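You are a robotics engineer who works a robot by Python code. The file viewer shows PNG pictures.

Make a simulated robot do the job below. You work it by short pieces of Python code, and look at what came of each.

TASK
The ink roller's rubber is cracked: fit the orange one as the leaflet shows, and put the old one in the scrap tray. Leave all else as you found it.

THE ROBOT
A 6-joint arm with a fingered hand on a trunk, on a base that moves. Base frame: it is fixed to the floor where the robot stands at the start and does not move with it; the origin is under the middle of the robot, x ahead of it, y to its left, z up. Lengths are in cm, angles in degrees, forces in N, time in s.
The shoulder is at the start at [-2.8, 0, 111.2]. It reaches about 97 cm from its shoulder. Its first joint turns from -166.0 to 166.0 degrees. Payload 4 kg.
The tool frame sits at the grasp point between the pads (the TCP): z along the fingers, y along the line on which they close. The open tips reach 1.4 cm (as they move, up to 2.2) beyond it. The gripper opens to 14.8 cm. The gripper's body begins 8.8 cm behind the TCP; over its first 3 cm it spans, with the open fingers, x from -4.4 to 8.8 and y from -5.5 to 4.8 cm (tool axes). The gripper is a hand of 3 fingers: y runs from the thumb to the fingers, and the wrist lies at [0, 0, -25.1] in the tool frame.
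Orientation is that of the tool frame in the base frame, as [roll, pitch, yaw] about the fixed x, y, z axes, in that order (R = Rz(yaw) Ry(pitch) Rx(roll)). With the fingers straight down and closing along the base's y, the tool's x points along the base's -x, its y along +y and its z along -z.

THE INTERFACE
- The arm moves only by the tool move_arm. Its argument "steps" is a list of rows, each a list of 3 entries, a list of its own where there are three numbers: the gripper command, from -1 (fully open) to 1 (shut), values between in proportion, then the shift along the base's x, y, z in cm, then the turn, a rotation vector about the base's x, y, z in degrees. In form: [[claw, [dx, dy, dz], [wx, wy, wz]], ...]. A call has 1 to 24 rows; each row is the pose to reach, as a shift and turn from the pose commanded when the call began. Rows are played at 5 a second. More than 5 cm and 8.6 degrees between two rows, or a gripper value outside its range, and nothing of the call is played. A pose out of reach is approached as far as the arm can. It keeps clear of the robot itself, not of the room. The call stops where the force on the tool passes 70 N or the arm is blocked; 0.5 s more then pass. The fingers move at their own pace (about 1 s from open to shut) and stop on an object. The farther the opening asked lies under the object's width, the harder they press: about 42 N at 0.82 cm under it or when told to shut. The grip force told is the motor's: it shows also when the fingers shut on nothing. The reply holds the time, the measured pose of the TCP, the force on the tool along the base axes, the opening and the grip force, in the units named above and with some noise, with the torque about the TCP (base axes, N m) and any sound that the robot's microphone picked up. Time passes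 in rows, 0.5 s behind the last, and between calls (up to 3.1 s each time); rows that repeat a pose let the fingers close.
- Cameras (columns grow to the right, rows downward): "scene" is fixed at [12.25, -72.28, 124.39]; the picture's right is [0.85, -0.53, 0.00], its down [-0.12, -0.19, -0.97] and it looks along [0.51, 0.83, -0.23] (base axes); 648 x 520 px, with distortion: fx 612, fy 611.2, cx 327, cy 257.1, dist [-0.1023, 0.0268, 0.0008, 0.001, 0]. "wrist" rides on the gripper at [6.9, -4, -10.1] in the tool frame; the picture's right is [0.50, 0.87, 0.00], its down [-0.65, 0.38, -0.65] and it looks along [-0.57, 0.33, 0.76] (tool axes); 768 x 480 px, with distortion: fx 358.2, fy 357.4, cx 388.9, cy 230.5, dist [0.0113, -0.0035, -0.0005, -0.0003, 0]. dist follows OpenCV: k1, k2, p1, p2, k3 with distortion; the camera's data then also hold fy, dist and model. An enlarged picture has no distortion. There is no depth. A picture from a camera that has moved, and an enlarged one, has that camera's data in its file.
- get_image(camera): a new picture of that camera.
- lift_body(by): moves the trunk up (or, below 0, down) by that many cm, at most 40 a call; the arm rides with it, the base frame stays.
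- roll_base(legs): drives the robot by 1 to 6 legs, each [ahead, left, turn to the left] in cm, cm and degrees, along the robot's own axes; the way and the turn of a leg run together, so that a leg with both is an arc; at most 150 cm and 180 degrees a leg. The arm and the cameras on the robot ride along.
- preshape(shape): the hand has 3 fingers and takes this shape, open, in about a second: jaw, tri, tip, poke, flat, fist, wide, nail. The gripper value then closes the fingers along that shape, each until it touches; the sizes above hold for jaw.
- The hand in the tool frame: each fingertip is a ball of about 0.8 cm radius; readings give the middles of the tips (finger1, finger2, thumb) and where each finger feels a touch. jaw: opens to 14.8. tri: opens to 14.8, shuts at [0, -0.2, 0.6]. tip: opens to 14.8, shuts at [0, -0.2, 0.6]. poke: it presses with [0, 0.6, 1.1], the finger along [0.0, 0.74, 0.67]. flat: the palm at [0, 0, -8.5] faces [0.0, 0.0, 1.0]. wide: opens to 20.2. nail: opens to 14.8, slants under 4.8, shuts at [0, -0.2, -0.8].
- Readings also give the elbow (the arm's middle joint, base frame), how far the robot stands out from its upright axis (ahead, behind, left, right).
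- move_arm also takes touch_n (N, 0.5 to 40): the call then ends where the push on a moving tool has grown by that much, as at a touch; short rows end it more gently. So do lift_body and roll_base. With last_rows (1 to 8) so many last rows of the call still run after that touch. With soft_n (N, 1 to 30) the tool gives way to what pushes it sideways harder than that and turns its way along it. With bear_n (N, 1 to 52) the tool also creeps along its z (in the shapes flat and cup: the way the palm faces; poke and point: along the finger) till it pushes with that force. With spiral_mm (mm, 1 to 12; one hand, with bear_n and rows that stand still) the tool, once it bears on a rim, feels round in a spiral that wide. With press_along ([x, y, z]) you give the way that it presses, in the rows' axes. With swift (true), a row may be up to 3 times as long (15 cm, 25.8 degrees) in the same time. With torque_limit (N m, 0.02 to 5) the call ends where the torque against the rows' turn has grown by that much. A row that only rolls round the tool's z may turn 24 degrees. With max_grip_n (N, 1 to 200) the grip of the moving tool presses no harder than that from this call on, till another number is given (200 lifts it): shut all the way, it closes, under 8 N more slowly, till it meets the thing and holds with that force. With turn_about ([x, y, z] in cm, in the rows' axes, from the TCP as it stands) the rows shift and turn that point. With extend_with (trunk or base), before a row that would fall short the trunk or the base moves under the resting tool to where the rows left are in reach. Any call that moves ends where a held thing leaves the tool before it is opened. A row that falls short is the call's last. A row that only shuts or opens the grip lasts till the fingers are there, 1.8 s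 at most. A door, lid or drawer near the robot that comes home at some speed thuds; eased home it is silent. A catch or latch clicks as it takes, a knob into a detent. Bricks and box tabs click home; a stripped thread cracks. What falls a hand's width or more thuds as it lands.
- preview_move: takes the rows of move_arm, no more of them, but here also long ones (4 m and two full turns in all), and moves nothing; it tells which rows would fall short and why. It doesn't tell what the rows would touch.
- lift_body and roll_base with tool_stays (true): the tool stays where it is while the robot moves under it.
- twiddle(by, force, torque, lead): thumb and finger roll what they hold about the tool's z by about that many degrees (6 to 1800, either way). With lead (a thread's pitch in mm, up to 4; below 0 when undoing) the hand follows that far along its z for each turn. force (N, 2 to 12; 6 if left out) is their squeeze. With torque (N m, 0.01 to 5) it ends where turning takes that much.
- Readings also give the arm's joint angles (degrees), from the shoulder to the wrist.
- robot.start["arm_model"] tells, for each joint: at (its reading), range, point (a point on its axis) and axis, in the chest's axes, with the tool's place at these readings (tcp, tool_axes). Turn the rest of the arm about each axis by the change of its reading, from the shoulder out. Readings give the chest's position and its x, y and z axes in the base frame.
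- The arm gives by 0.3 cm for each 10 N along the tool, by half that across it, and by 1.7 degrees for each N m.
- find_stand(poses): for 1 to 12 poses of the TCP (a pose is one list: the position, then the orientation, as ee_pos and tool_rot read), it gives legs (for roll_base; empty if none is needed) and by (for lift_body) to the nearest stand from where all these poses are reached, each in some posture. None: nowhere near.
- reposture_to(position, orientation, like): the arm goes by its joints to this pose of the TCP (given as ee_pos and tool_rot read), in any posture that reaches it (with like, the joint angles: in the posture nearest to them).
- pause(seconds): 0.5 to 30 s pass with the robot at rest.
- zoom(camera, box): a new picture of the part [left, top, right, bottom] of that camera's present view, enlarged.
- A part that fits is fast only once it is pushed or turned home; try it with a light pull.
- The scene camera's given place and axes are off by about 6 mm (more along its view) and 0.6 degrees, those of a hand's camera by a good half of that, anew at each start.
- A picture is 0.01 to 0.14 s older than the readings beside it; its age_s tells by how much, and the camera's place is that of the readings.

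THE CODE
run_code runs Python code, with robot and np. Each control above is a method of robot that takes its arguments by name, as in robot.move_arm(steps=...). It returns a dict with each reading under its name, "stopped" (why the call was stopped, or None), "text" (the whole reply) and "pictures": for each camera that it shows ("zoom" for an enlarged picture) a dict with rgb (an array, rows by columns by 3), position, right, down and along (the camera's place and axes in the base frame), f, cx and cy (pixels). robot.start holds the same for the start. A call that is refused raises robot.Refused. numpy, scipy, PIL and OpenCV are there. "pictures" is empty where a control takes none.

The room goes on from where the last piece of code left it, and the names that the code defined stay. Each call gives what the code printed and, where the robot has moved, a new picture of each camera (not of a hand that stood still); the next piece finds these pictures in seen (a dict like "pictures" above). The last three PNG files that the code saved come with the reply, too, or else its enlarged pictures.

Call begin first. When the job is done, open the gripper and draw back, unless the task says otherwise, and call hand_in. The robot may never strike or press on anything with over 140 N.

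Request:
begin()

```text
The code runs in /workdir/runs/start0.
time: 0.0
ee_pos: [30.31, -26.97, 123.52]
tool_rot: [179.9, 0.0, 180.0]
force: [0.2, 0.1, 0.8]
ft_torque: [-0.02, 0.04, -0.01]
finger_gap: 14.8
finger_force: 0.0
shape: jaw
fingertips: [[7.1, 4.16, 0.62], [-7.1, 4.06, 0.63], [-0.03, -8.24, 0.53]]
joint angles: [44.5, 0.1, 0.0, 89.2, 5.8, 84.8, -134.7]
elbow: [5.31, -2.54, 148.04]
trunk travel left (down, up): [-26.3, 5.4]
robot x, y, heading: [-0.1, 0.15, 0.0]
stands out: [38.6, 28.6, 33.5, 36.0]
chest position: [-5.69, 0.1, 111.57]
chest axes: [[0.9896, 0.0, -0.1438], [0.0, 1.0, 0.0], [0.1438, 0.0, 0.9896]]
at 0 s; pictures: scene, wrist
```

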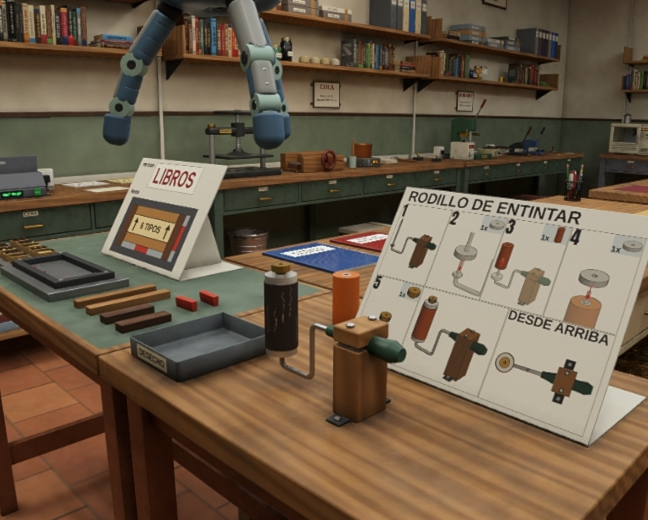

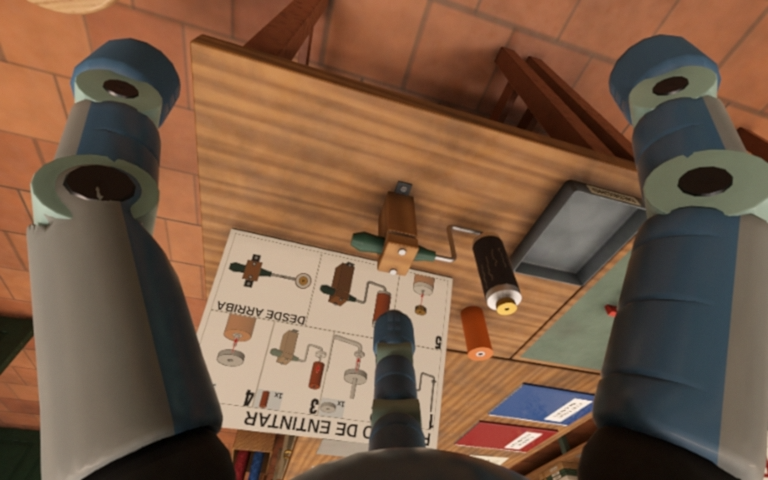

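```python
print(robot.start.keys())
for k,v in robot.start.items():
    if k not in('pictures',): print(k, v)
for c,p in robot.start['pictures'].items():
    print(c,{k:v for k,v in p.items() if k!='rgb'})
r1=robot.zoom(camera='scene',box=[350,175,648,455])
r2=robot.zoom(camera='scene',box=[240,240,420,440])
```

```text
dict_keys(['stopped', 'text', 'time', 'ee_pos', 'tool_rot', 'force', 'ft_torque', 'finger_gap', 'finger_force', 'shape', 'fingertips', 'joint angles', 'elbow', 'trunk travel left (down, up)', 'robot x, y, heading', 'stands out', 'chest position', 'chest axes', 'pictures', 'arm_model'])
stopped None
text time: 0.0
ee_pos: [30.31, -26.97, 123.52]
tool_rot: [179.9, 0.0, 180.0]
force: [0.2, 0.1, 0.8]
ft_torque: [-0.02, 0.04, -0.01]
finger_gap: 14.8
finger_force: 0.0
shape: jaw
fingertips: [[7.1, 4.16, 0.62], [-7.1, 4.06, 0.63], [-0.03, -8.24, 0.53]]
joint angles: [44.5, 0.1, 0.0, 89.2, 5.8, 84.8, -134.7]
elbow: [5.31, -2.54, 148.04]
trunk travel left (down, up): [-26.3, 5.4]
robot x, y, heading: [-0.1, 0.15, 0.0]
stands out: [38.6, 28.6, 33.5, 36.0]
chest position: [-5.69, 0.1, 111.57]
chest axes: [[0.9896, 0.0, -0.1438], [0.0, 1.0, 0.0], [0.1438, 0.0, 0.9896]]
time 0.0
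ee_pos [30.31, -26.97, 123.52]
tool_rot [179.9, 0.0, 180.0]
force [0.2, 0.1, 0.8]
ft_torque [-0.02, 0.04, -0.01]
finger_gap 14.8
finger_force 0.0
shape jaw
fingertips [[7.1, 4.16, 0.62], [-7.1, 4.06, 0.63], [-0.03, -8.24, 0.53]]
joint angles [44.5, 0.1, 0.0, 89.2, 5.8, 84.8, -134.7]
elbow [5.31, -2.54, 148.04]
trunk travel left (down, up) [-26.3, 5.4]
robot x, y, heading [-0.1, 0.15, 0.0]
stands out [38.6, 28.6, 33.5, 36.0]
chest position [-5.69, 0.1, 111.57]
chest axes [[0.9896, 0.0, -0.1438], [0.0, 1.0, 0.0], [0.1438, 0.0, 0.9896]]
arm_model {'at': [44.48, 0.08, 0.0, 89.16, 5.82, 84.85, -134.72], 'range': [[-164.0, 164.0], [-84.0, 118.0], [0.0, 0.0], [2.0, 147.0], [-164.0, 164.0], [-115.0, 115.0], [-172.0, 172.0]], 'point': [[3.0, 0.0, -16.75], [3.0, 0.0, 0.0], [3.01, -0.01, 11.23], [5.75, -2.7, 37.43], [13.61, -10.41, 41.38], [30.37, -26.88, 41.69], [31.38, -26.88, 34.77]], 'axis': [[0.0, 0.0, -1.0], [0.7006, 0.7135, 0.0], [0.0, 0.0, 0.0], [0.7006, 0.7135, 0.0], [0.7135, -0.7005, 0.0133], [0.696, 0.7108, 0.1014], [0.1442, -0.0001, -0.9895]], 'slides': [False, False, False, False, False, False, False], 'tcp': [33.99, -26.88, 16.89], 'tool_axes': [[-0.9895, -0.0004, -0.1442], [-0.0004, 1.0, -0.0001], [0.1442, -0.0001, -0.9895]]}
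scene {'position': array([ 12.25, -72.28, 124.39]), 'right': array([ 0.8503, -0.5263,  0.    ]), 'down': array([-0.1202, -0.1943, -0.9736]), 'along': array([ 0.5124,  0.8278, -0.2285]), 'f': 612.0, 'cx': 327.0, 'cy': 257.1, 'fy': 611.2, 'dist': array([-0.1023,  0.0268,  0.0008,  0.001 ,  0.    ]), 'model': 'radial', 'age_s': 0.044}
wrist {'position': array([ 23.47, -30.8 , 133.59]), 'right': array([-4.989e-01,  8.666e-01,  6.000e-04]), 'down': array([0.6555, 0.377 , 0.6543]), 'along': array([ 0.5669,  0.3269, -0.7562]), 'f': 358.2, 'cx': 388.9, 'cy': 230.5, 'fy': 357.4, 'dist': array([ 0.0113, -0.0035, -0.0005, -0.0003,  0.    ]), 'model': 'radial', 'age_s': 0.048}
at 0 s; pictures: 002_zoom.png, 003_zoom.png
```

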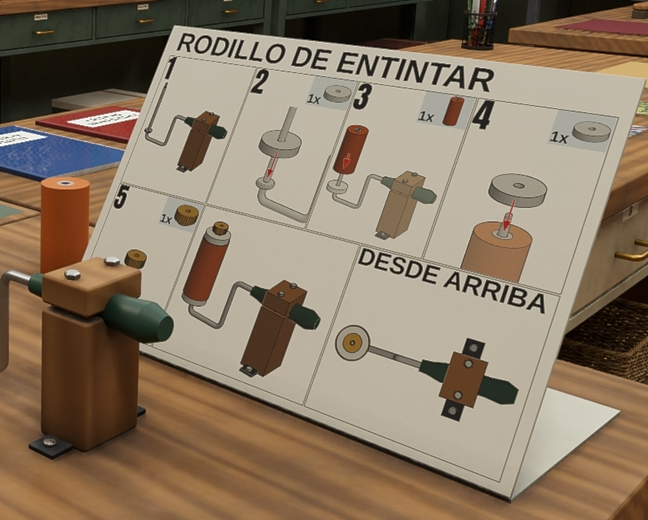

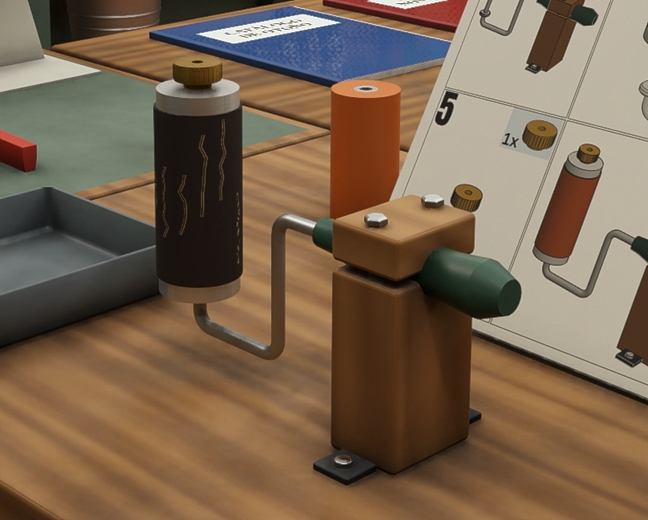

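```python
from PIL import Image
import cv2
def Z(cam,box,name=None):
    r=robot.zoom(camera=cam,box=box)
    p=r['pictures']['zoom']
    return p
a=Z('scene',[385,190,515,295])
b=Z('wrist',[360,200,560,380])
c=Z('wrist',[210,220,460,440])
print({k:v for k,v in b.items() if k!='rgb'})
```

```text
{'position': array([ 23.47, -30.8 , 133.59]), 'right': array([-4.989e-01,  8.666e-01,  6.000e-04]), 'down': array([0.6555, 0.377 , 0.6543]), 'along': array([ 0.5669,  0.3269, -0.7562]), 'f': 954.2, 'cx': 194.9, 'cy': 81.2, 'age_s': 0.048}
at 0 s; pictures: 004_zoom.png, 005_zoom.png, 006_zoom.png
```

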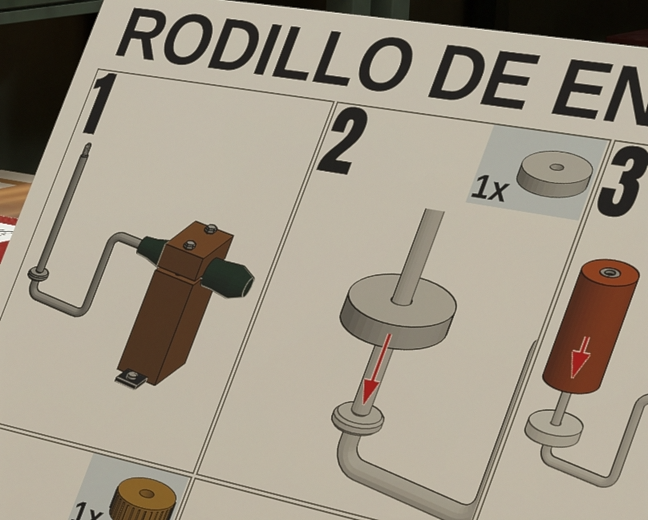

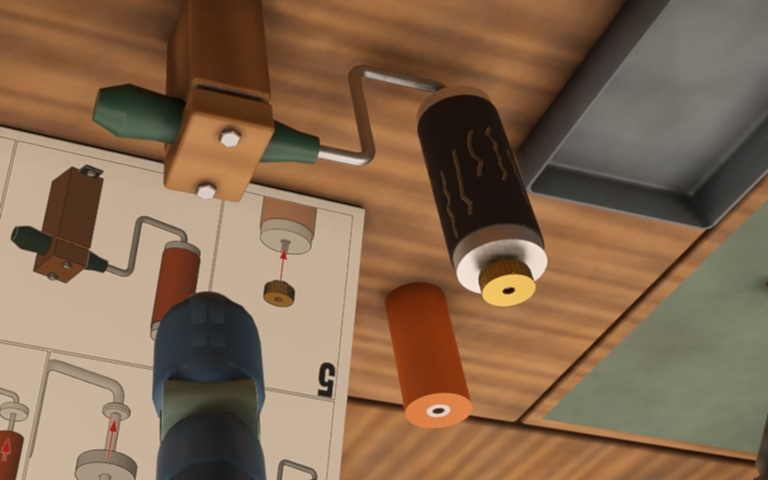

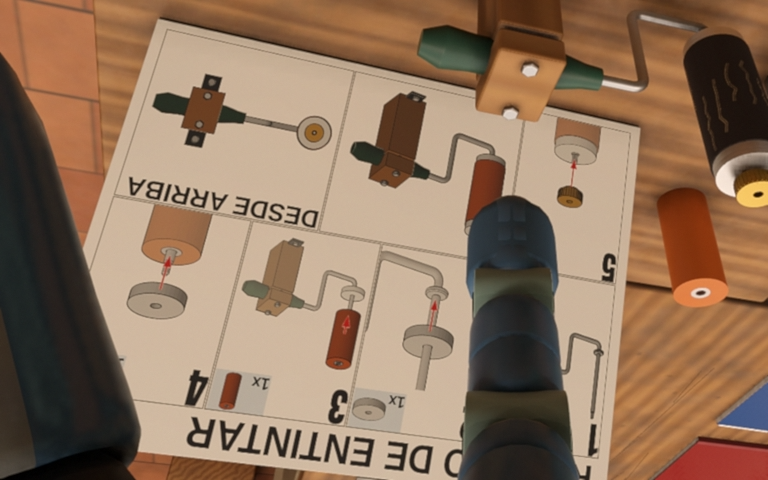

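```python
def ray(p,u,v):
    f=p['f']; fy=p.get('fy',f)
    if 'dist' in p and p['dist'] is not None:
        K=np.array([[f,0,p['cx']],[0,fy,p['cy']],[0,0,1]])
        xy=cv2.undistortPoints(np.array([[[u,v]]],float),K,np.array(p['dist']))[0,0]
    else: xy=np.array([(u-p['cx'])/f,(v-p['cy'])/fy])
    d=np.array(p['right'])*xy[0]+np.array(p['down'])*xy[1]+np.array(p['along'])
    return np.array(p['position'],float),d/np.linalg.norm(d)
def tri(rays):
    A=np.zeros((3,3));b=np.zeros(3)
    for o,d in rays:
        M=np.eye(3)-np.outer(d,d);A+=M;b+=M@o
    x=np.linalg.solve(A,b)
    return x,[round(float(np.linalg.norm((np.eye(3)-np.outer(d,d))@(x-o))),3) for o,d in rays]
def onz(p,u,v,z):
    o,d=ray(p,u,v);return o+d*(z-o[2])/d[2]
def proj(p,X):
    X=np.atleast_2d(np.array(X,float))-p['position']
    c=np.stack([X@p['right'],X@p['down'],X@p['along']],1)
    f=p['f']; fy=p.get('fy',f)
    K=np.array([[f,0,p['cx']],[0,fy,p['cy']],[0,0,1]])
    dist=np.array(p['dist']) if 'dist' in p else np.zeros(5)
    return cv2.projectPoints(c,np.zeros(3),np.zeros(3),K,dist)[0][:,0]
s1=Z('scene',[255,250,375,346])
w1=Z('wrist',[450,270,550,370])
s2=Z('scene',[255,310,375,406])
print(s1['rgb'].shape,w1['rgb'].shape)
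```

```text
(520, 648, 3) (480, 768, 3)
at 0 s; pictures: 007_zoom.png, 008_zoom.png, 009_zoom.png
```

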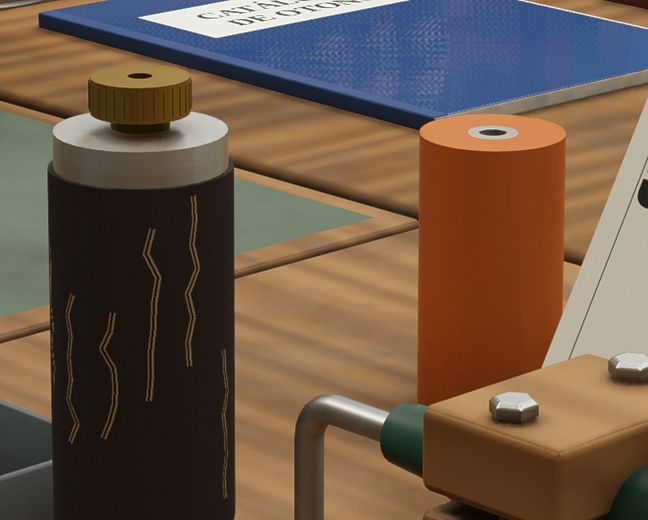

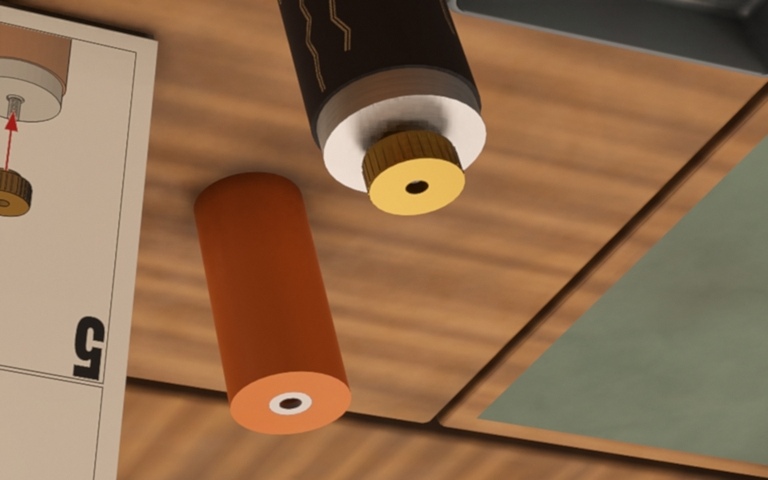

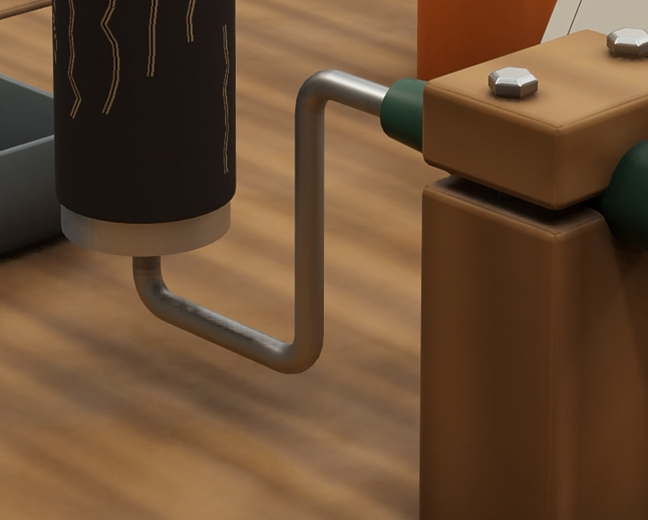

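```python
nut,e=tri([ray(s1,140,75.5),ray(w1,416.5,187)]);print('nut',nut,e)
org,e=tri([ray(s1,493,132.5),ray(w1,290.5,403.5)]);print('org',org,e)
def dist(p,X): return (X-p['position'])@p['along']
print('nut dia',104/s1['f']*dist(s1,nut),'washer',176/s1['f']*dist(s1,nut),'old',186/s1['f']*dist(s1,nut),'orange',147/s1['f']*dist(s1,org), 'hole', 26/s1['f']*dist(s1,org),25/s1['f']*dist(s1,nut))
S=robot.start['pictures']['scene'];W=robot.start['pictures']['wrist']
# bolts
print('bolt1',tri([ray(s1,514,401),ray(b,230,139)]))
print('bolt2',tri([ray(s1,630,361),ray(b,206,192)]))
print('foot',tri([ray(S,338,418),ray(W,403,187)]))
print('tray',tri([ray(S,178,363),ray(W,567,181)]))
print('tray',tri([ray(S,131,336),ray(W,646,207)]))
print('tray',tri([ray(S,224,313),ray(W,579,285)]))
print('leaf',tri([ray(S,587,445),ray(W,233,229)]))
print('leaf top',tri([ray(S,407,187),ray(W,437,448)]))
for v in (131,168,185): print(v, [ (round(z,1), proj(s1,[nut[0],nut[1],z])[0].round(0)) for z in []])
for z in np.arange(nut[2],nut[2]-16,-0.5): print(round(z,1),proj(s1,[nut[0],nut[1],z])[0].round(0),proj(s2,[nut[0],nut[1],z])[0].round(0))
for z in np.arange(org[2],org[2]-12,-0.5): print(round(z,1),proj(w1,[org[0],org[1],z])[0].round(0))
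```

```text
nut [ 51.00668751   3.60630553 103.27948401] [0.404, 0.404]
org [71.97108888 18.14351639 95.4567728 ] [0.412, 0.412]
nut dia 2.762641707198754 washer 4.675239812182507 old 4.940878437874695 orange 5.001075451692741 hole 0.8845439574422536 0.6640965642304698
bolt1 (array([ 52.51492006, -12.2215868 ,  98.65814016]), [0.305, 0.305])
bolt2 (array([ 56.57101127, -11.23968067,  98.62541472]), [0.272, 0.272])
foot (array([ 49.99542252, -13.27027169,  86.89928628]), [0.381, 0.381])
tray (array([35.26017688,  4.25704031, 91.37392159]), [0.38, 0.38])
tray (array([32.46978201, 17.66399498, 91.54959478]), [0.184, 0.184])
tray (array([50.7084913 , 25.38447746, 89.82958889]), [0.379, 0.379])
leaf (array([ 72.34448097, -34.01472923,  86.20074175]), [0.097, 0.097])
leaf top (array([ 79.67378021,  10.85309853, 111.62587887]), [0.524, 0.524])
131 []
168 []
185 []
103.3 [126.  82.] [ 128. -241.]
102.8 [127. 100.] [ 128. -223.]
102.3 [127. 118.] [ 128. -205.]
101.8 [127. 136.] [ 129. -187.]
101.3 [128. 155.] [ 129. -169.]
100.8 [128. 173.] [ 129. -151.]
100.3 [128. 191.] [ 130. -133.]
99.8 [129. 209.] [ 130. -115.]
99.3 [129. 227.] [130. -97.]
98.8 [129. 244.] [131. -79.]
98.3 [130. 262.] [131. -62.]
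97.8 [130. 280.] [131. -44.]
97.3 [130. 298.] [132. -26.]
96.8 [131. 315.] [132.  -9.]
96.3 [131. 333.] [132.   9.]
95.8 [131. 351.] [133.  26.]
95.3 [132. 368.] [133.  44.]
94.8 [132. 386.] [133.  61.]
94.3 [132. 403.] [134.  79.]
93.8 [133. 421.] [134.  96.]
93.3 [133. 438.] [134. 113.]
92.8 [133. 455.] [134. 130.]
92.3 [134. 473.] [135. 148.]
91.8 [134. 490.] [135. 165.]
91.3 [134. 507.] [135. 182.]
90.8 [134. 524.] [136. 199.]
90.3 [135. 541.] [136. 216.]
89.8 [135. 558.] [136. 233.]
89.3 [135. 575.] [137. 250.]
88.8 [136. 592.] [137. 267.]
88.3 [136. 609.] [137. 283.]
87.8 [136. 626.] [138. 300.]
95.5 [284. 411.]
95.0 [282. 400.]
94.5 [279. 389.]
94.0 [277. 379.]
93.5 [275. 368.]
93.0 [273. 358.]
92.5 [271. 347.]
92.0 [269. 337.]
91.5 [267. 327.]
91.0 [264. 317.]
90.5 [262. 307.]
90.0 [260. 297.]
89.5 [258. 288.]
89.0 [256. 278.]
88.5 [254. 269.]
88.0 [252. 259.]
87.5 [251. 250.]
87.0 [249. 241.]
86.5 [247. 231.]
86.0 [245. 222.]
85.5 [243. 213.]
85.0 [241. 205.]
84.5 [239. 196.]
84.0 [237. 187.]
at 0 s; pictures: none, as the robot has not moved
```

```python
from scipy.spatial.transform import Rotation as Rot
for n,(u,v) in dict(corner=(193,38),edge=(635,165),far=(512,359),far2=(450,350),rside=(205,300),leafBL=(452,279),leafBR=(233,229)).items(): print(n,onz(W,u,v,86).round(1))
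for n,(u,v) in dict(t1=(567,181),t2=(646,207),t3=(579,285),t4=(515,270)).items(): print(n,onz(W,u,v,89.5).round(1))
for n,(u,v) in dict(c=(99,358),e=(325,519)).items(): print(n,onz(S,u,v,86).round(1))
for yaw in (180,150,-150,120,-120):
    poses=[[72,18,93,180,0,yaw],[72,18,116,180,0,yaw],[51,3.6,103,180,0,yaw],[51,3.6,117,180,0,yaw],[42,15,97,180,0,yaw],[43,-8,86.5,180,0,yaw]]
    r=robot.find_stand(poses=poses); print(yaw,r['text'])
```

```text
corner [ 44.4 -45.7  86. ]
edge [29.2 15.5 86. ]
far [81.1 38.6 86. ]
far2 [85.5 22.4 86. ]
rside [ 95.2 -34.1  86. ]
leafBL [64.  7. 86.]
leafBR [ 72.4 -34.   86. ]
t1 [35.4  5.9 89.5]
t2 [32.7 20.1 89.5]
t3 [50.5 25.8 89.5]
t4 [53.4 12.6 89.5]
c [28.9 25.2 86. ]
e [ 39.1 -28.5  86. ]
180 legs: None
by: None
150 legs: None
by: None
-150 legs: None
by: None
120 legs: None
by: None
-120 legs: None
by: None
at 0 s; pictures: scene, wrist
```

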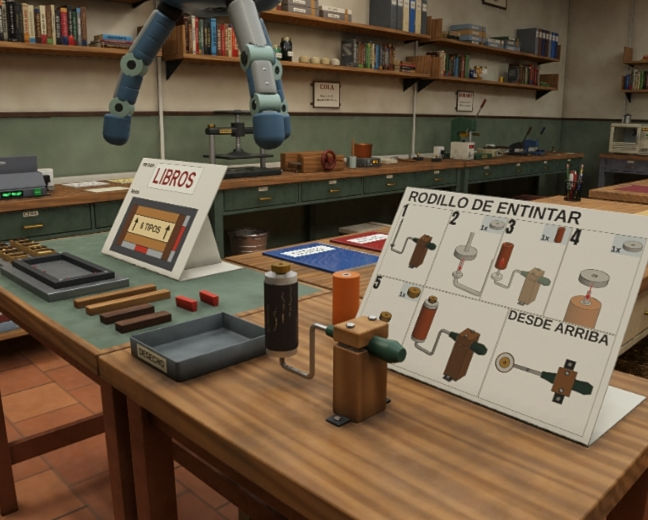

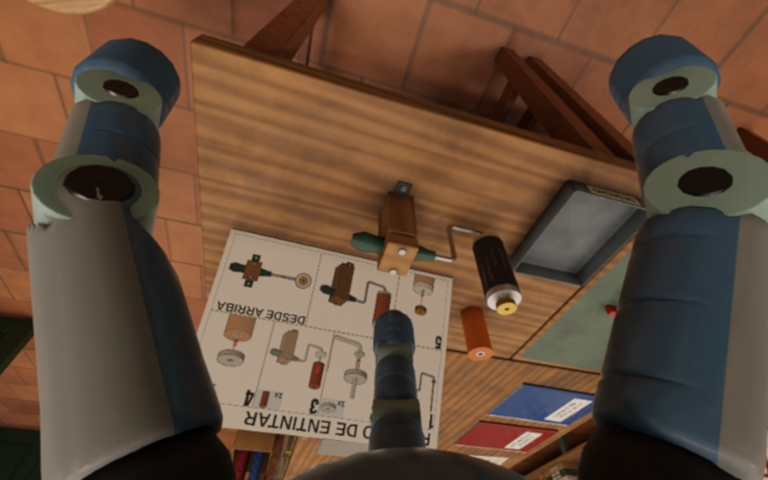

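```python
poses=[[72,18,93,180,0,180],[72,18,100,180,0,180],[72,18,116,180,0,180],[51,3.6,103,180,0,180],[51,3.6,117,180,0,180],[42,15,97,180,0,180],[43,-8,86.5,180,0,180]]
for p in poses:
    r=robot.find_stand(poses=[p]); print(p,r['text'].replace('\n',' '))
r=robot.find_stand(poses=[poses[i] for i in (0,1,3,4)]); print(r['text'])
r=robot.find_stand(poses=[poses[i] for i in (3,4,5,6)]); print(r['text'])
print(robot.preview_move(steps=[[-1,[20.7,30.6,-6],[0,0,0]],[-1,[20.7,30.6,-20],[0,0,0]],[-1,[41.7,45,-23],[0,0,0]],[-1,[41.7,45,-30],[0,0,0]]])['text'])
```

```text
[72, 18, 93, 180, 0, 180] legs: [[22.5, -7.5, 0.0]] by: 0.0
[72, 18, 100, 180, 0, 180] legs: [[22.5, -7.5, 0.0]] by: 0.0
[72, 18, 116, 180, 0, 180] legs: [[22.5, -7.5, 0.0]] by: 0.0
[51, 3.6, 103, 180, 0, 180] legs: [] by: 0.0
[51, 3.6, 117, 180, 0, 180] legs: [[7.5, 0.0, 0.0]] by: 0.0
[42, 15, 97, 180, 0, 180] legs: [] by: 0.0
[43, -8, 86.5, 180, 0, 180] legs: [] by: 0.0
legs: [[22.5, -7.5, 0.0]]
by: 0.0
legs: [[7.5, 0.0, 0.0]]
by: 0.0
would fall short: row 3, 4 (row 3: the arm is stretched; short by 6.8 cm and 0.0 degrees; no clear posture reaches the last pose from here; it does with the base 20.0 cm ahead and 0.0 to the left; it does with the tool turned by [21.0, -21.0, 0.0] degrees about the base axes; with extend_with the robot looks for a place from which the rows are in reach)
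fingertips at the last pose, as now bent (base frame): [[64.9, 22.2, 92.9], [79.1, 22.2, 92.9], [72.0, 9.9, 92.9]]
at 0 s; pictures: scene, wrist
```

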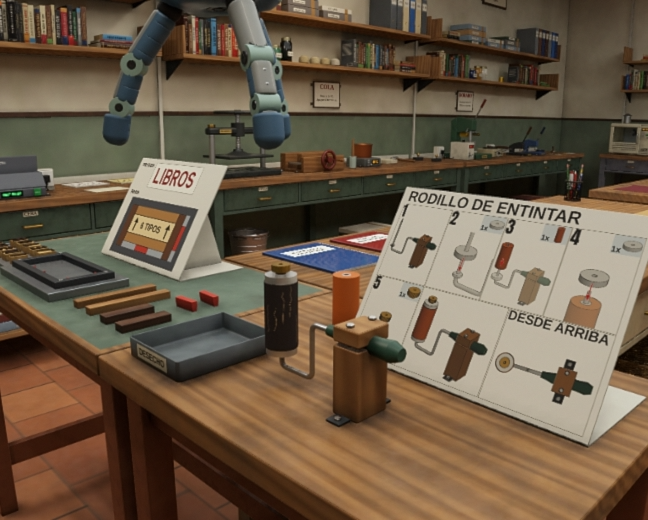

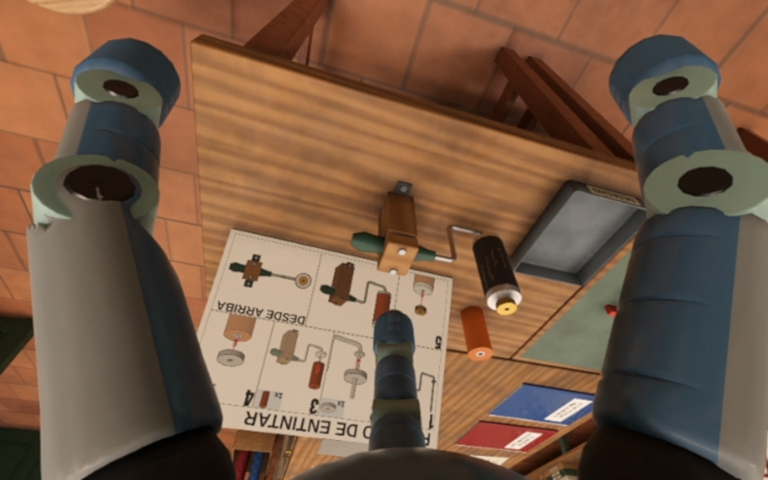

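```python
def Rof(rpy): return Rot.from_euler('xyz',rpy,degrees=True)
def Rdown(yaw): return Rof([180,0,yaw])
ST={'p':np.array(robot.start['ee_pos'],float),'R':Rdown(180),'g':-1.0,'last':robot.start}
def brief(r):
    print('t',r.get('time'),'pos',r['ee_pos'],'rot',r['tool_rot'],'F',r['force'],'T',r['ft_torque'],'gap',r['finger_gap'],'gf',r['finger_force'],'stop',r['stopped'])
    known=('time:','ee_pos','tool_rot','force:','ft_torque','finger_gap','finger_force','shape','fingertips','joint angles','elbow','trunk travel','robot x','stands out','chest ')
    for l in r['text'].split('\n'):
        if l.strip() and not l.startswith(known): print('   |',l)
def sync(r):
    ST['p']=np.array(r['ee_pos'],float);ST['R']=Rof(r['tool_rot'])
def rows_to(p=None,R=None,g=None,step=4.0,ang=7.0,hold=0):
    p0,R0=ST['p'],ST['R']
    p=p0 if p is None else np.array(p,float); R=R0 if R is None else R
    g=ST['g'] if g is None else g
    d=p-p0; w=(R*R0.inv()).as_rotvec(degrees=True)
    n=max(1,int(np.ceil(np.linalg.norm(d)/step-1e-6)),int(np.ceil(np.linalg.norm(w)/ang-1e-6)))
    return p,R,g,d,w,n
def go(p=None,R=None,g=None,step=4.0,ang=7.0,hold=0,quiet=False,**kw):
    p,R,g,d,w,n=rows_to(p,R,g,step,ang)
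    fr=[(i+1)/n for i in range(n)]+[1.0]*hold
    done=0.0
    while fr:
        ch,fr=fr[:24],fr[24:]
        rows=[[float(g),list(map(float,d*(f-done))),list(map(float,w*(f-done)))] for f in ch]
        r=robot.move_arm(steps=rows,**kw)
        ST['last']=r;ST['g']=g
        if r['stopped']:
            sync(r);brief(r);return r
        done=ch[-1]
    ST['p']=p;ST['R']=R
    if 'bear_n' in kw or 'soft_n' in kw: sync(r)
    if not quiet: brief(r)
    return r
r=go(R=Rdown(60),ang=20)
p1=r['pictures']['wrist']
r=go(R=Rdown(-60),ang=20)
print(r['text'])
Image.fromarray(p1['rgb']).save('a.png')
```

```text
t 1.6 pos [30.29, -26.95, 123.49] rot [-179.8, 0.4, 59.7] F [-0.3, 0.4, 0.0] T [0.01, 0.03, -0.01] gap 14.8 gf 0.0 stop None
   | joints allow a turn about the tool's z of: [180.0, -150.0]
Traceback (most recent call last):
  File "code7", line 36, in <module>
    p1=r['pictures']['wrist']
       ~~~~~~~~~~~~~^^^^^^^^^
KeyError: 'wrist'
at 2 s; pictures: scene, wrist
```

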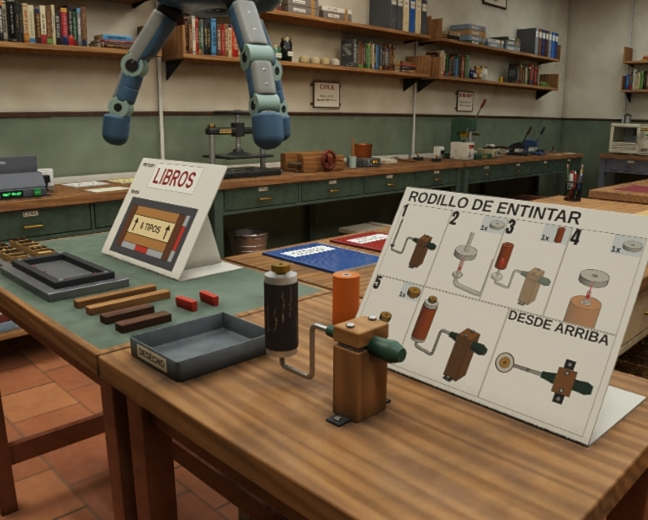

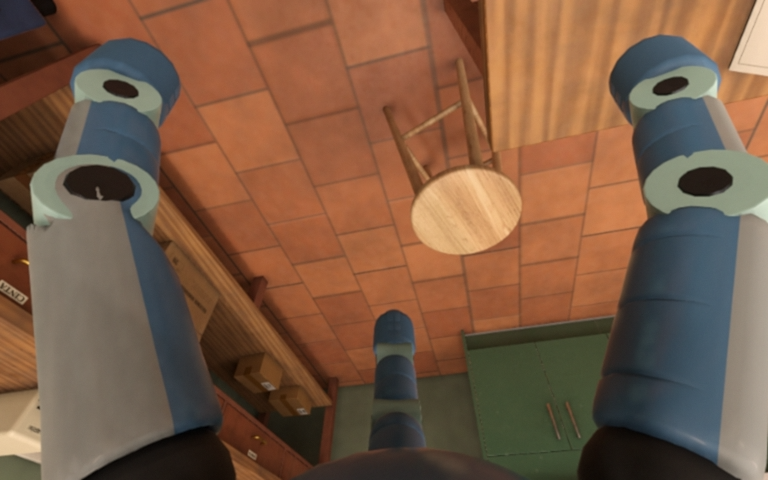

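```python
def img(c): return robot.get_image(camera=c)['pictures'][c]
r=go(R=Rdown(-60),ang=20)
print(r['text'])
```

```text
t 3.3 pos [30.27, -27.02, 123.49] rot [180.0, -0.1, -60.2] F [0.2, 0.1, 0.0] T [-0.03, -0.03, 0.01] gap 14.8 gf 0.0 stop None
   | joints allow a turn about the tool's z of: [60.0, -270.0]
time: 3.3
ee_pos: [30.27, -27.02, 123.49]
tool_rot: [180.0, -0.1, -60.2]
force: [0.2, 0.1, 0.0]
ft_torque: [-0.03, -0.03, 0.01]
finger_gap: 14.8
finger_force: 0.0
shape: jaw
fingertips: [[7.1, 4.16, 0.62], [-7.1, 4.06, 0.63], [-0.03, -8.24, 0.53]]
joint angles: [44.6, 0.1, 0.0, 89.3, 5.9, 84.7, 105.3]
elbow: [5.29, -2.52, 147.94]
joints allow a turn about the tool's z of: [60.0, -270.0]
trunk travel left (down, up): [-26.3, 5.4]
robot x, y, heading: [-0.1, 0.15, 0.0]
stands out: [39.8, 28.6, 33.5, 36.0]
chest position: [-5.7, 0.11, 111.57]
chest axes: [[0.9896, 0.0, -0.1436], [0.0, 1.0, -0.0001], [0.1436, 0.0001, 0.9896]]
at 3 s; pictures: scene, wrist
```

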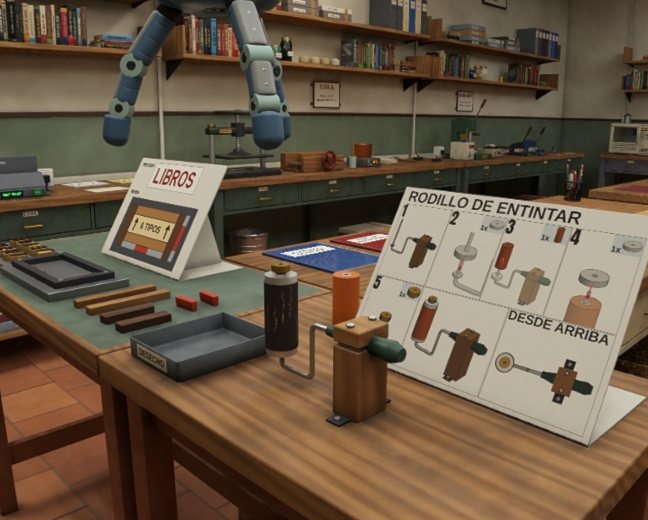

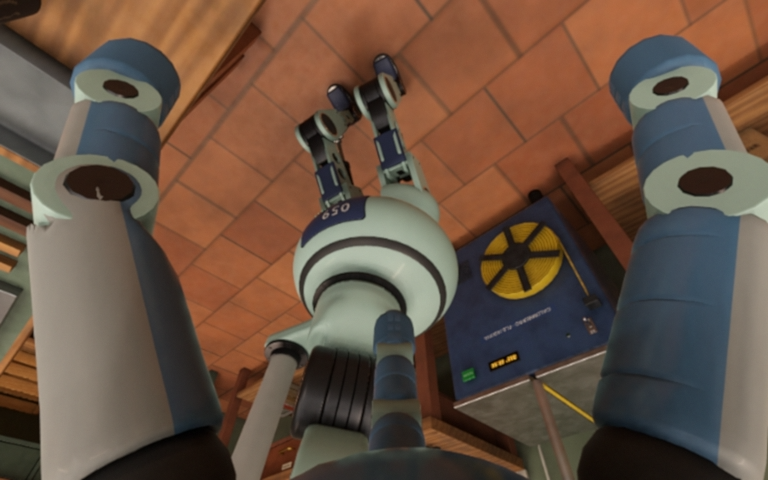

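```python
p=seen['wrist']
print('toes',onz(p,383,55,3).round(1),onz(p,336,86,3).round(1))
for z in (35,45,55): print('knee',z,onz(p,378,76,z).round(1),onz(p,310,118,z).round(1))
for z in (75,85,95): print('belly',z,onz(p,350,197,z).round(1),onz(p,293,265,z).round(1),onz(p,458,270,z).round(1),onz(p,310,222,z).round(1))
print('table edge',onz(p,262,0,86).round(1),onz(p,163,140,86).round(1))
print('leg',onz(p,255,28,0).round(1),onz(W,503,50,0).round(1),onz(W,530,58,0).round(1))
r=go(R=Rdown(60),ang=20,quiet=True)
r=go(R=Rdown(180),ang=20)
for xx in (58,60,62,64,66):
  for zz in (93,105):
    pv=robot.preview_move(steps=[[-1,[20.7,30.6,-6],[0,0,0]],[-1,[xx-30.3,45,zz-123.5],[0,0,0]]])['text']
    print(xx,zz,pv.split('\n')[0][:200])
```

```text
toes [  8.9 -12.1   3. ] [8.5 7.6 3. ]
knee 35 [ 12.1 -12.9  35. ] [12.   9.8 35. ]
knee 45 [ 14.6 -14.8  45. ] [14.5  5.7 45. ]
knee 55 [ 17.2 -16.6  55. ] [17.1  1.5 55. ]
belly 75 [ 5.3 -3.4 75. ] [-4.1 19.1 75. ] [-25.1 -13.6  75. ] [ 4.2  7.5 75. ]
belly 85 [10.7 -8.1 85. ] [ 2.9 10.6 85. ] [-14.5 -16.6  85. ] [ 9.8  0.9 85. ]
belly 95 [ 16.2 -12.8  95. ] [10.  2. 95.] [ -3.8 -19.5  95. ] [15.5 -5.6 95. ]
table edge [ 38.5 -15.2  86. ] [32.9  8.9 86. ]
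leg [36.4 20.6  0. ] [33.2 20.   0. ] [30.5 29.8  0. ]
t 6.6 pos [30.19, -26.78, 123.46] rot [179.9, 0.1, 180.0] F [0.0, 0.5, -0.4] T [0.03, 0.0, 0.0] gap 14.8 gf 0.0 stop None
   | joints allow a turn about the tool's z of: [300.0, -30.0]
58 93 every row is in reach
58 105 every row is in reach
60 93 every row is in reach
60 105 every row is in reach
62 93 every row is in reach
62 105 every row is in reach
64 93 every row is in reach
64 105 every row is in reach
66 93 every row is in reach
66 105 would fall short: row 2 (row 2: the arm is stretched; short by 2.0 cm and 0.0 degrees; the last pose is in reach with the trunk moved by 5.0 cm; with extend_with the robot looks for a place from which
at 7 s; pictures: scene, wrist
```

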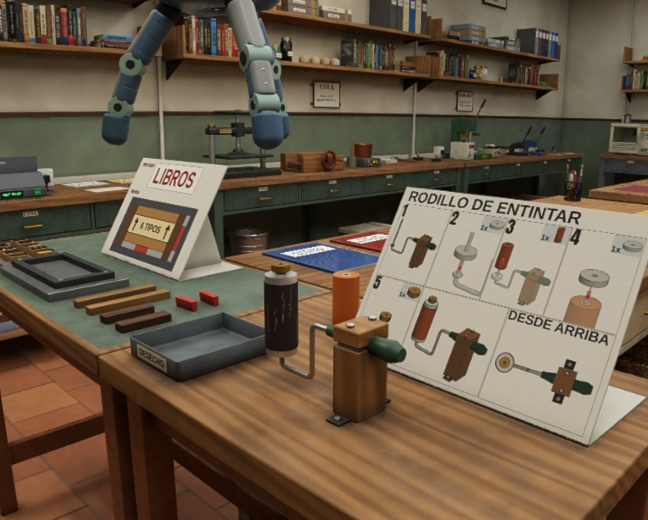

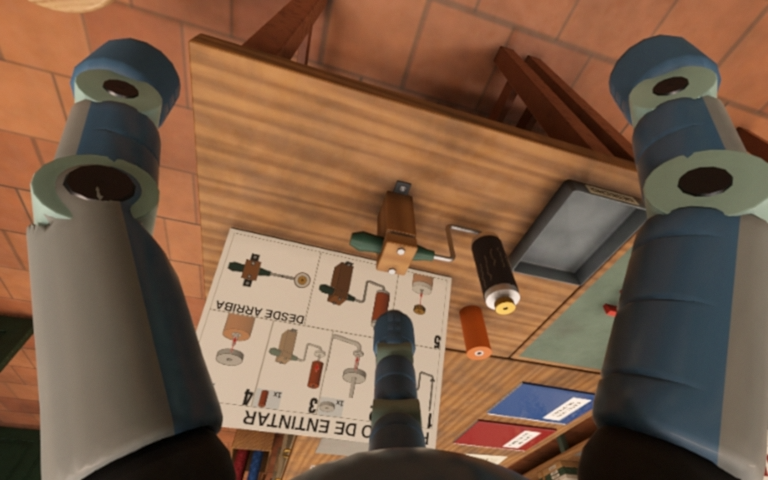

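```python
r=robot.roll_base(legs=[[12,0,0]],touch_n=10)
print(r['text']); sync(r); ST['R']=Rof(r['tool_rot'])
```

```text
time: 9.7
ee_pos: [42.21, -26.81, 123.57]
tool_rot: [179.9, 0.1, 179.9]
force: [0.4, 0.6, -0.2]
ft_torque: [-0.02, -0.01, -0.01]
finger_gap: 14.8
finger_force: 0.1
shape: jaw
fingertips: [[7.1, 4.16, 0.62], [-7.1, 4.06, 0.63], [-0.03, -8.24, 0.53]]
joint angles: [44.5, 0.0, 0.0, 89.3, 5.9, 84.9, -134.6]
elbow: [17.12, -2.49, 147.99]
trunk travel left (down, up): [-26.3, 5.4]
robot x, y, heading: [11.64, 0.23, 0.0]
stands out: [38.5, 28.6, 33.5, 35.9]
chest position: [6.0, 0.03, 111.62]
chest axes: [[0.9897, 0.0024, -0.1433], [-0.0025, 1.0, 0.0], [0.1433, 0.0003, 0.9897]]
at 10 s; pictures: scene, wrist
```

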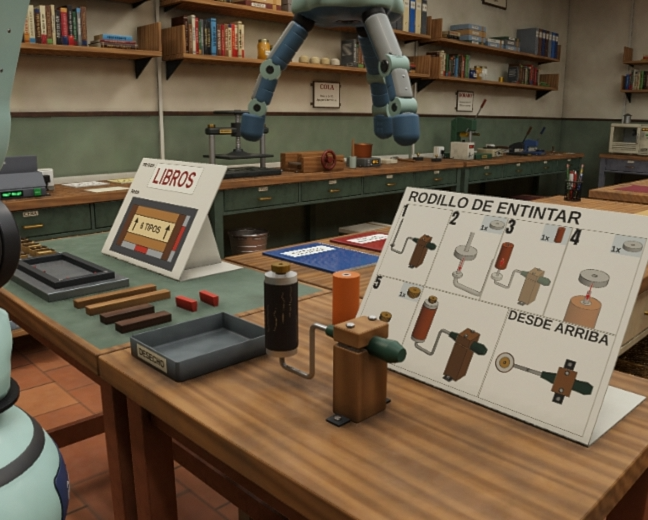

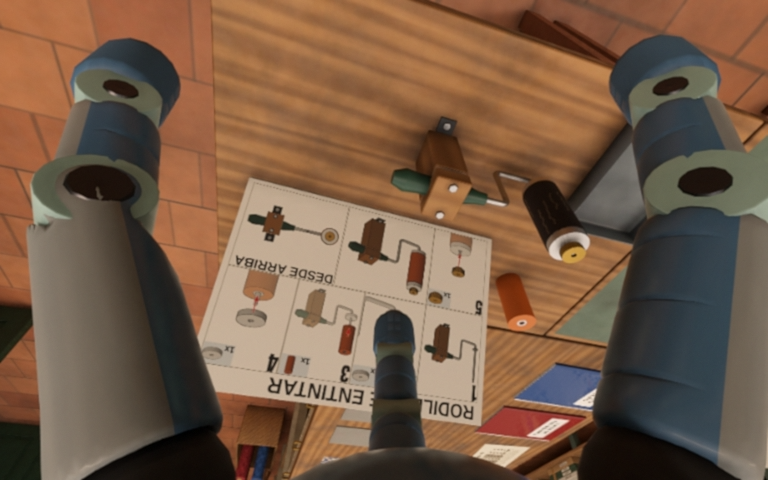

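```python
def prev(poses):
    rows=[]
    for p,R in poses:
        rows.append([ST['g'],list(map(float,np.array(p)-ST['p'])),list(map(float,(R*ST['R'].inv()).as_rotvec(degrees=True)))])
    t=robot.preview_move(steps=rows)['text']; return t.split('\n')[0][:400]
D=Rdown(180)
print(prev([([51,3.6,118],D),([51,3.6,101],D),([51,3.6,118],D),([72,18,105],D),([72,18,93],D)]))
print(prev([([45,-10,115],D),([44,-6,100],D),([44,-6,86.5],D)]))
print(prev([([45,-10,115],D),([43,16,115],D),([43,16,90],D)]))
print(prev([([45,-22,115],D),([46,-24,86.5],D)]))
print(prev([([45,-10,115],D),([60,16,110],D),([59,18,86.5],D)]))
r=go([51,3.6,120],Rdown(180))
r=go([51,3.6,111],Rdown(180))
def zoomat(cam,X,half,base=None):
    p=base if base is not None else img(cam)
    u,v=proj(p,X)[0]
    H,Wd=p['rgb'].shape[:2]
    hw=half;hh=half*H/Wd
    u=min(max(u,hw),Wd-hw);v=min(max(v,hh),H-hh)
    return Z(cam,[int(round(u-hw)),int(round(v-hh)),int(round(u+hw)),int(round(v+hh))])
z=zoomat('wrist',nut,64)
print(r['text'])
```

```text
every row is in reach
every row is in reach
every row is in reach
every row is in reach
every row is in reach
t 11.7 pos [50.73, 3.74, 119.96] rot [-179.9, 0.1, -180.0] F [0.0, 0.2, -0.5] T [0.02, 0.01, 0.02] gap 14.8 gf 0.0 stop None
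   | joints allow a turn about the tool's z of: [250.0, -80.0]
t 12.8 pos [50.91, 3.75, 110.99] rot [180.0, 0.0, 180.0] F [-0.2, 0.3, 0.2] T [-0.01, -0.02, -0.03] gap 14.8 gf 0.0 stop None
   | joints allow a turn about the tool's z of: [250.0, -80.0]
time: 12.8
ee_pos: [50.91, 3.75, 110.99]
tool_rot: [180.0, 0.0, 180.0]
force: [-0.2, 0.3, 0.2]
ft_torque: [-0.01, -0.02, -0.03]
finger_gap: 14.8
finger_force: 0.0
shape: jaw
fingertips: [[7.1, 4.16, 0.62], [-7.1, 4.06, 0.63], [-0.03, -8.24, 0.53]]
joint angles: [-5.4, 0.2, 0.0, 107.6, -0.8, 64.0, -84.1]
elbow: [18.35, 0.51, 147.45]
joints allow a turn about the tool's z of: [250.0, -80.0]
trunk travel left (down, up): [-26.3, 5.4]
robot x, y, heading: [11.66, 0.23, 0.0]
stands out: [47.3, 28.6, 33.5, 26.0]
chest position: [6.11, -0.11, 111.63]
chest axes: [[0.9896, 0.0024, -0.1437], [-0.0025, 1.0, 0.0], [0.1437, 0.0003, 0.9896]]
at 13 s; pictures: scene, wrist, 054_zoom.png
```

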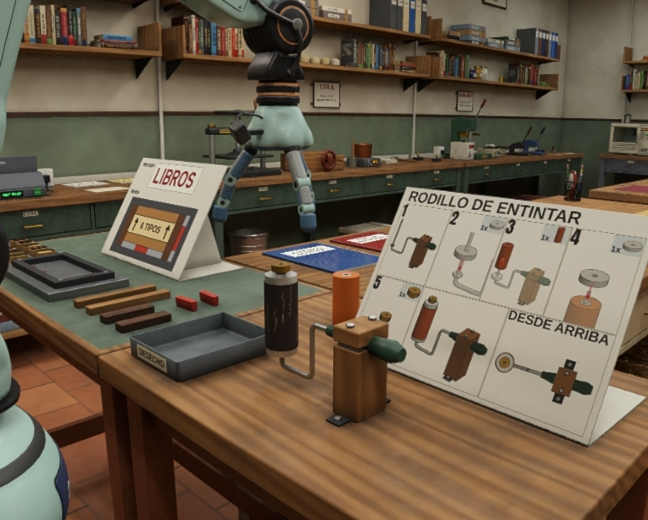

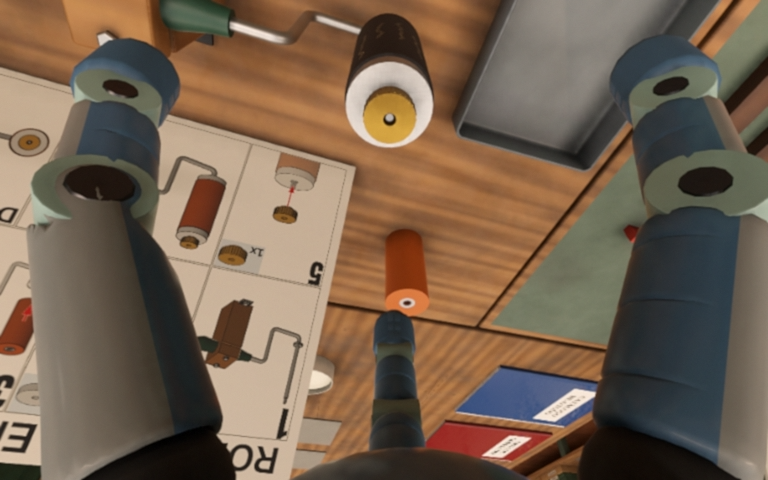

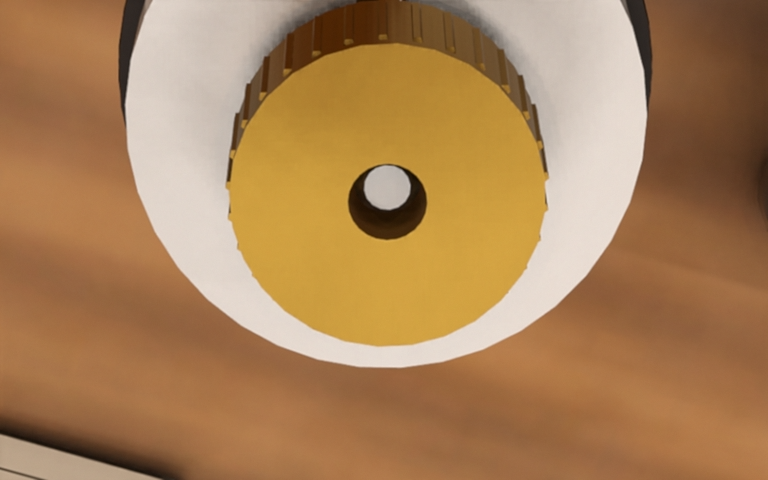

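```python
def holefit(z,kind='nut'):
    im=z['rgb']; hsv=cv2.cvtColor(cv2.GaussianBlur(im,(3,3),0),cv2.COLOR_RGB2HSV).astype(int)
    h,s,v=hsv[...,0],hsv[...,1],hsv[...,2]
    m=((h>=17)&(h<=30)&(s>90)&(v>120)).astype(np.uint8)
    m=cv2.morphologyEx(m,cv2.MORPH_OPEN,np.ones((3,3),np.uint8))
    cs,hi=cv2.findContours(m,cv2.RETR_CCOMP,cv2.CHAIN_APPROX_NONE)
    best=None
    for i,c in enumerate(cs):
        if hi[0][i][3]>=0 and len(c)>40:
            e=cv2.fitEllipse(c); a=cv2.contourArea(c); fill=a/(np.pi*e[1][0]*e[1][1]/4)
            if 0.93<fill<1.05 and (best is None or a>best[0]): best=(a,e)
    return None if best is None else best[1]
views=[]
def snap(X=None,half=64):
    r=robot.get_image(camera='wrist'); p=r['pictures']['wrist']
    z=zoomat('wrist',nut if X is None else X,half,base=p)
    return p,z,r
plan=[([51,3.6,111],180),([51,3.6,111],240),([51,3.6,107],240),([51,3.6,107],180),([51,3.6,107],120),([51,3.6,107],60),([51,3.6,107],0),([51,3.6,113],0),([51,3.6,113],60),([51,3.6,113],120),([47,0,118],120),([46,0,118],180),([46,3.6,109],180),([51,-1,109],180)]
for P,y in plan:
    r=go(P,Rdown(y),ang=15,hold=2,quiet=True)
    p,z,r2=snap()
    e=holefit(z)
    views.append(dict(P=P,y=y,p=p,z=z,r=r,e=e,r2=r2))
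    print(P,y,r['ee_pos'],r['tool_rot'],r2.get('ee_pos'),z['position'],None if e is None else (np.round(e[0],1),np.round(e[1],1)))
th=[cv2.resize(v['z']['rgb'],(256,160)) for v in views]
for v,t in zip(views,th):
    if v['e'] is not None: cv2.circle(t,(int(v['e'][0][0]/3),int(v['e'][0][1]/3)),2,(255,0,0),-1)
th+= [np.zeros_like(th[0])]*(16-len(th))
Image.fromarray(np.vstack([np.hstack(th[i:i+4]) for i in range(0,16,4)])).save('m.png')
```

```text
[51, 3.6, 111] 180 [50.93, 3.75, 110.95] [180.0, 0.1, 180.0] None [ 44.03  -0.45 120.86] (array([382.4, 200.1]), array([76. , 79.7]))
[51, 3.6, 111] 240 [51.0, 3.61, 110.96] [179.9, 0.1, -120.1] None [ 50.93  -4.35 120.94] (array([394.7, 206.5]), array([76.8, 79.8]))
[51, 3.6, 107] 240 [51.07, 3.76, 106.93] [179.9, 0.2, -120.2] None [ 50.98  -4.31 116.84] (array([392.6, 203.9]), array([85.6, 96.1]))
[51, 3.6, 107] 180 [51.0, 3.73, 106.88] [179.9, 0.2, 180.0] None [ 44.1   -0.28 116.96] (array([418.1, 220.2]), array([83.9, 94.4]))
[51, 3.6, 107] 120 [50.96, 3.74, 106.89] [-179.9, 0.1, 119.9] None [ 44.09   7.56 117.01] (array([418.4, 216.3]), array([84.2, 95.1]))
[51, 3.6, 107] 60 [50.98, 3.72, 106.96] [-179.8, -0.1, 59.8] None [ 50.98  11.63 116.96] (array([415.1, 179.5]), array([84.6, 93.6]))
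[51, 3.6, 107] 0 [50.95, 3.59, 106.86] [-179.6, 0.1, -0.1] None [ 57.78   7.57 116.92] (array([398.9, 192.7]), array([85.4, 95.4]))
[51, 3.6, 113] 0 [50.74, 3.75, 112.8] [-179.7, 0.1, 0.0] None [ 57.67   7.62 122.83] (array([404.7, 172.3]), array([73.6, 74.5]))
[51, 3.6, 113] 60 [51.02, 3.71, 112.9] [-179.9, -0.1, 60.2] None [ 51.    11.69 123.  ] (array([414.9, 182.9]), array([71.9, 72.9]))
[51, 3.6, 113] 120 [50.99, 3.72, 112.91] [180.0, -0.2, 120.1] None [ 44.     7.62 122.92] (array([406.6, 193. ]), array([71.8, 73.1]))
[47, 0, 118] 120 [46.9, 0.35, 118.0] [179.9, -0.2, 119.9] None [ 40.     4.13 127.97] (array([403.4, 195.3]), array([54. , 62.5]))
Traceback (most recent call last):
  File "code12", line 21, in <module>
    r=go(P,Rdown(y),ang=15,hold=2,quiet=True)
  File "code7", line 26, in go
    r=robot.move_arm(steps=rows,**kw)
Refused: row 1 steps farther than a row can; nothing moved
at 26 s; pictures: scene, wrist, 082_zoom.png, 085_zoom.png, 088_zoom.png
```

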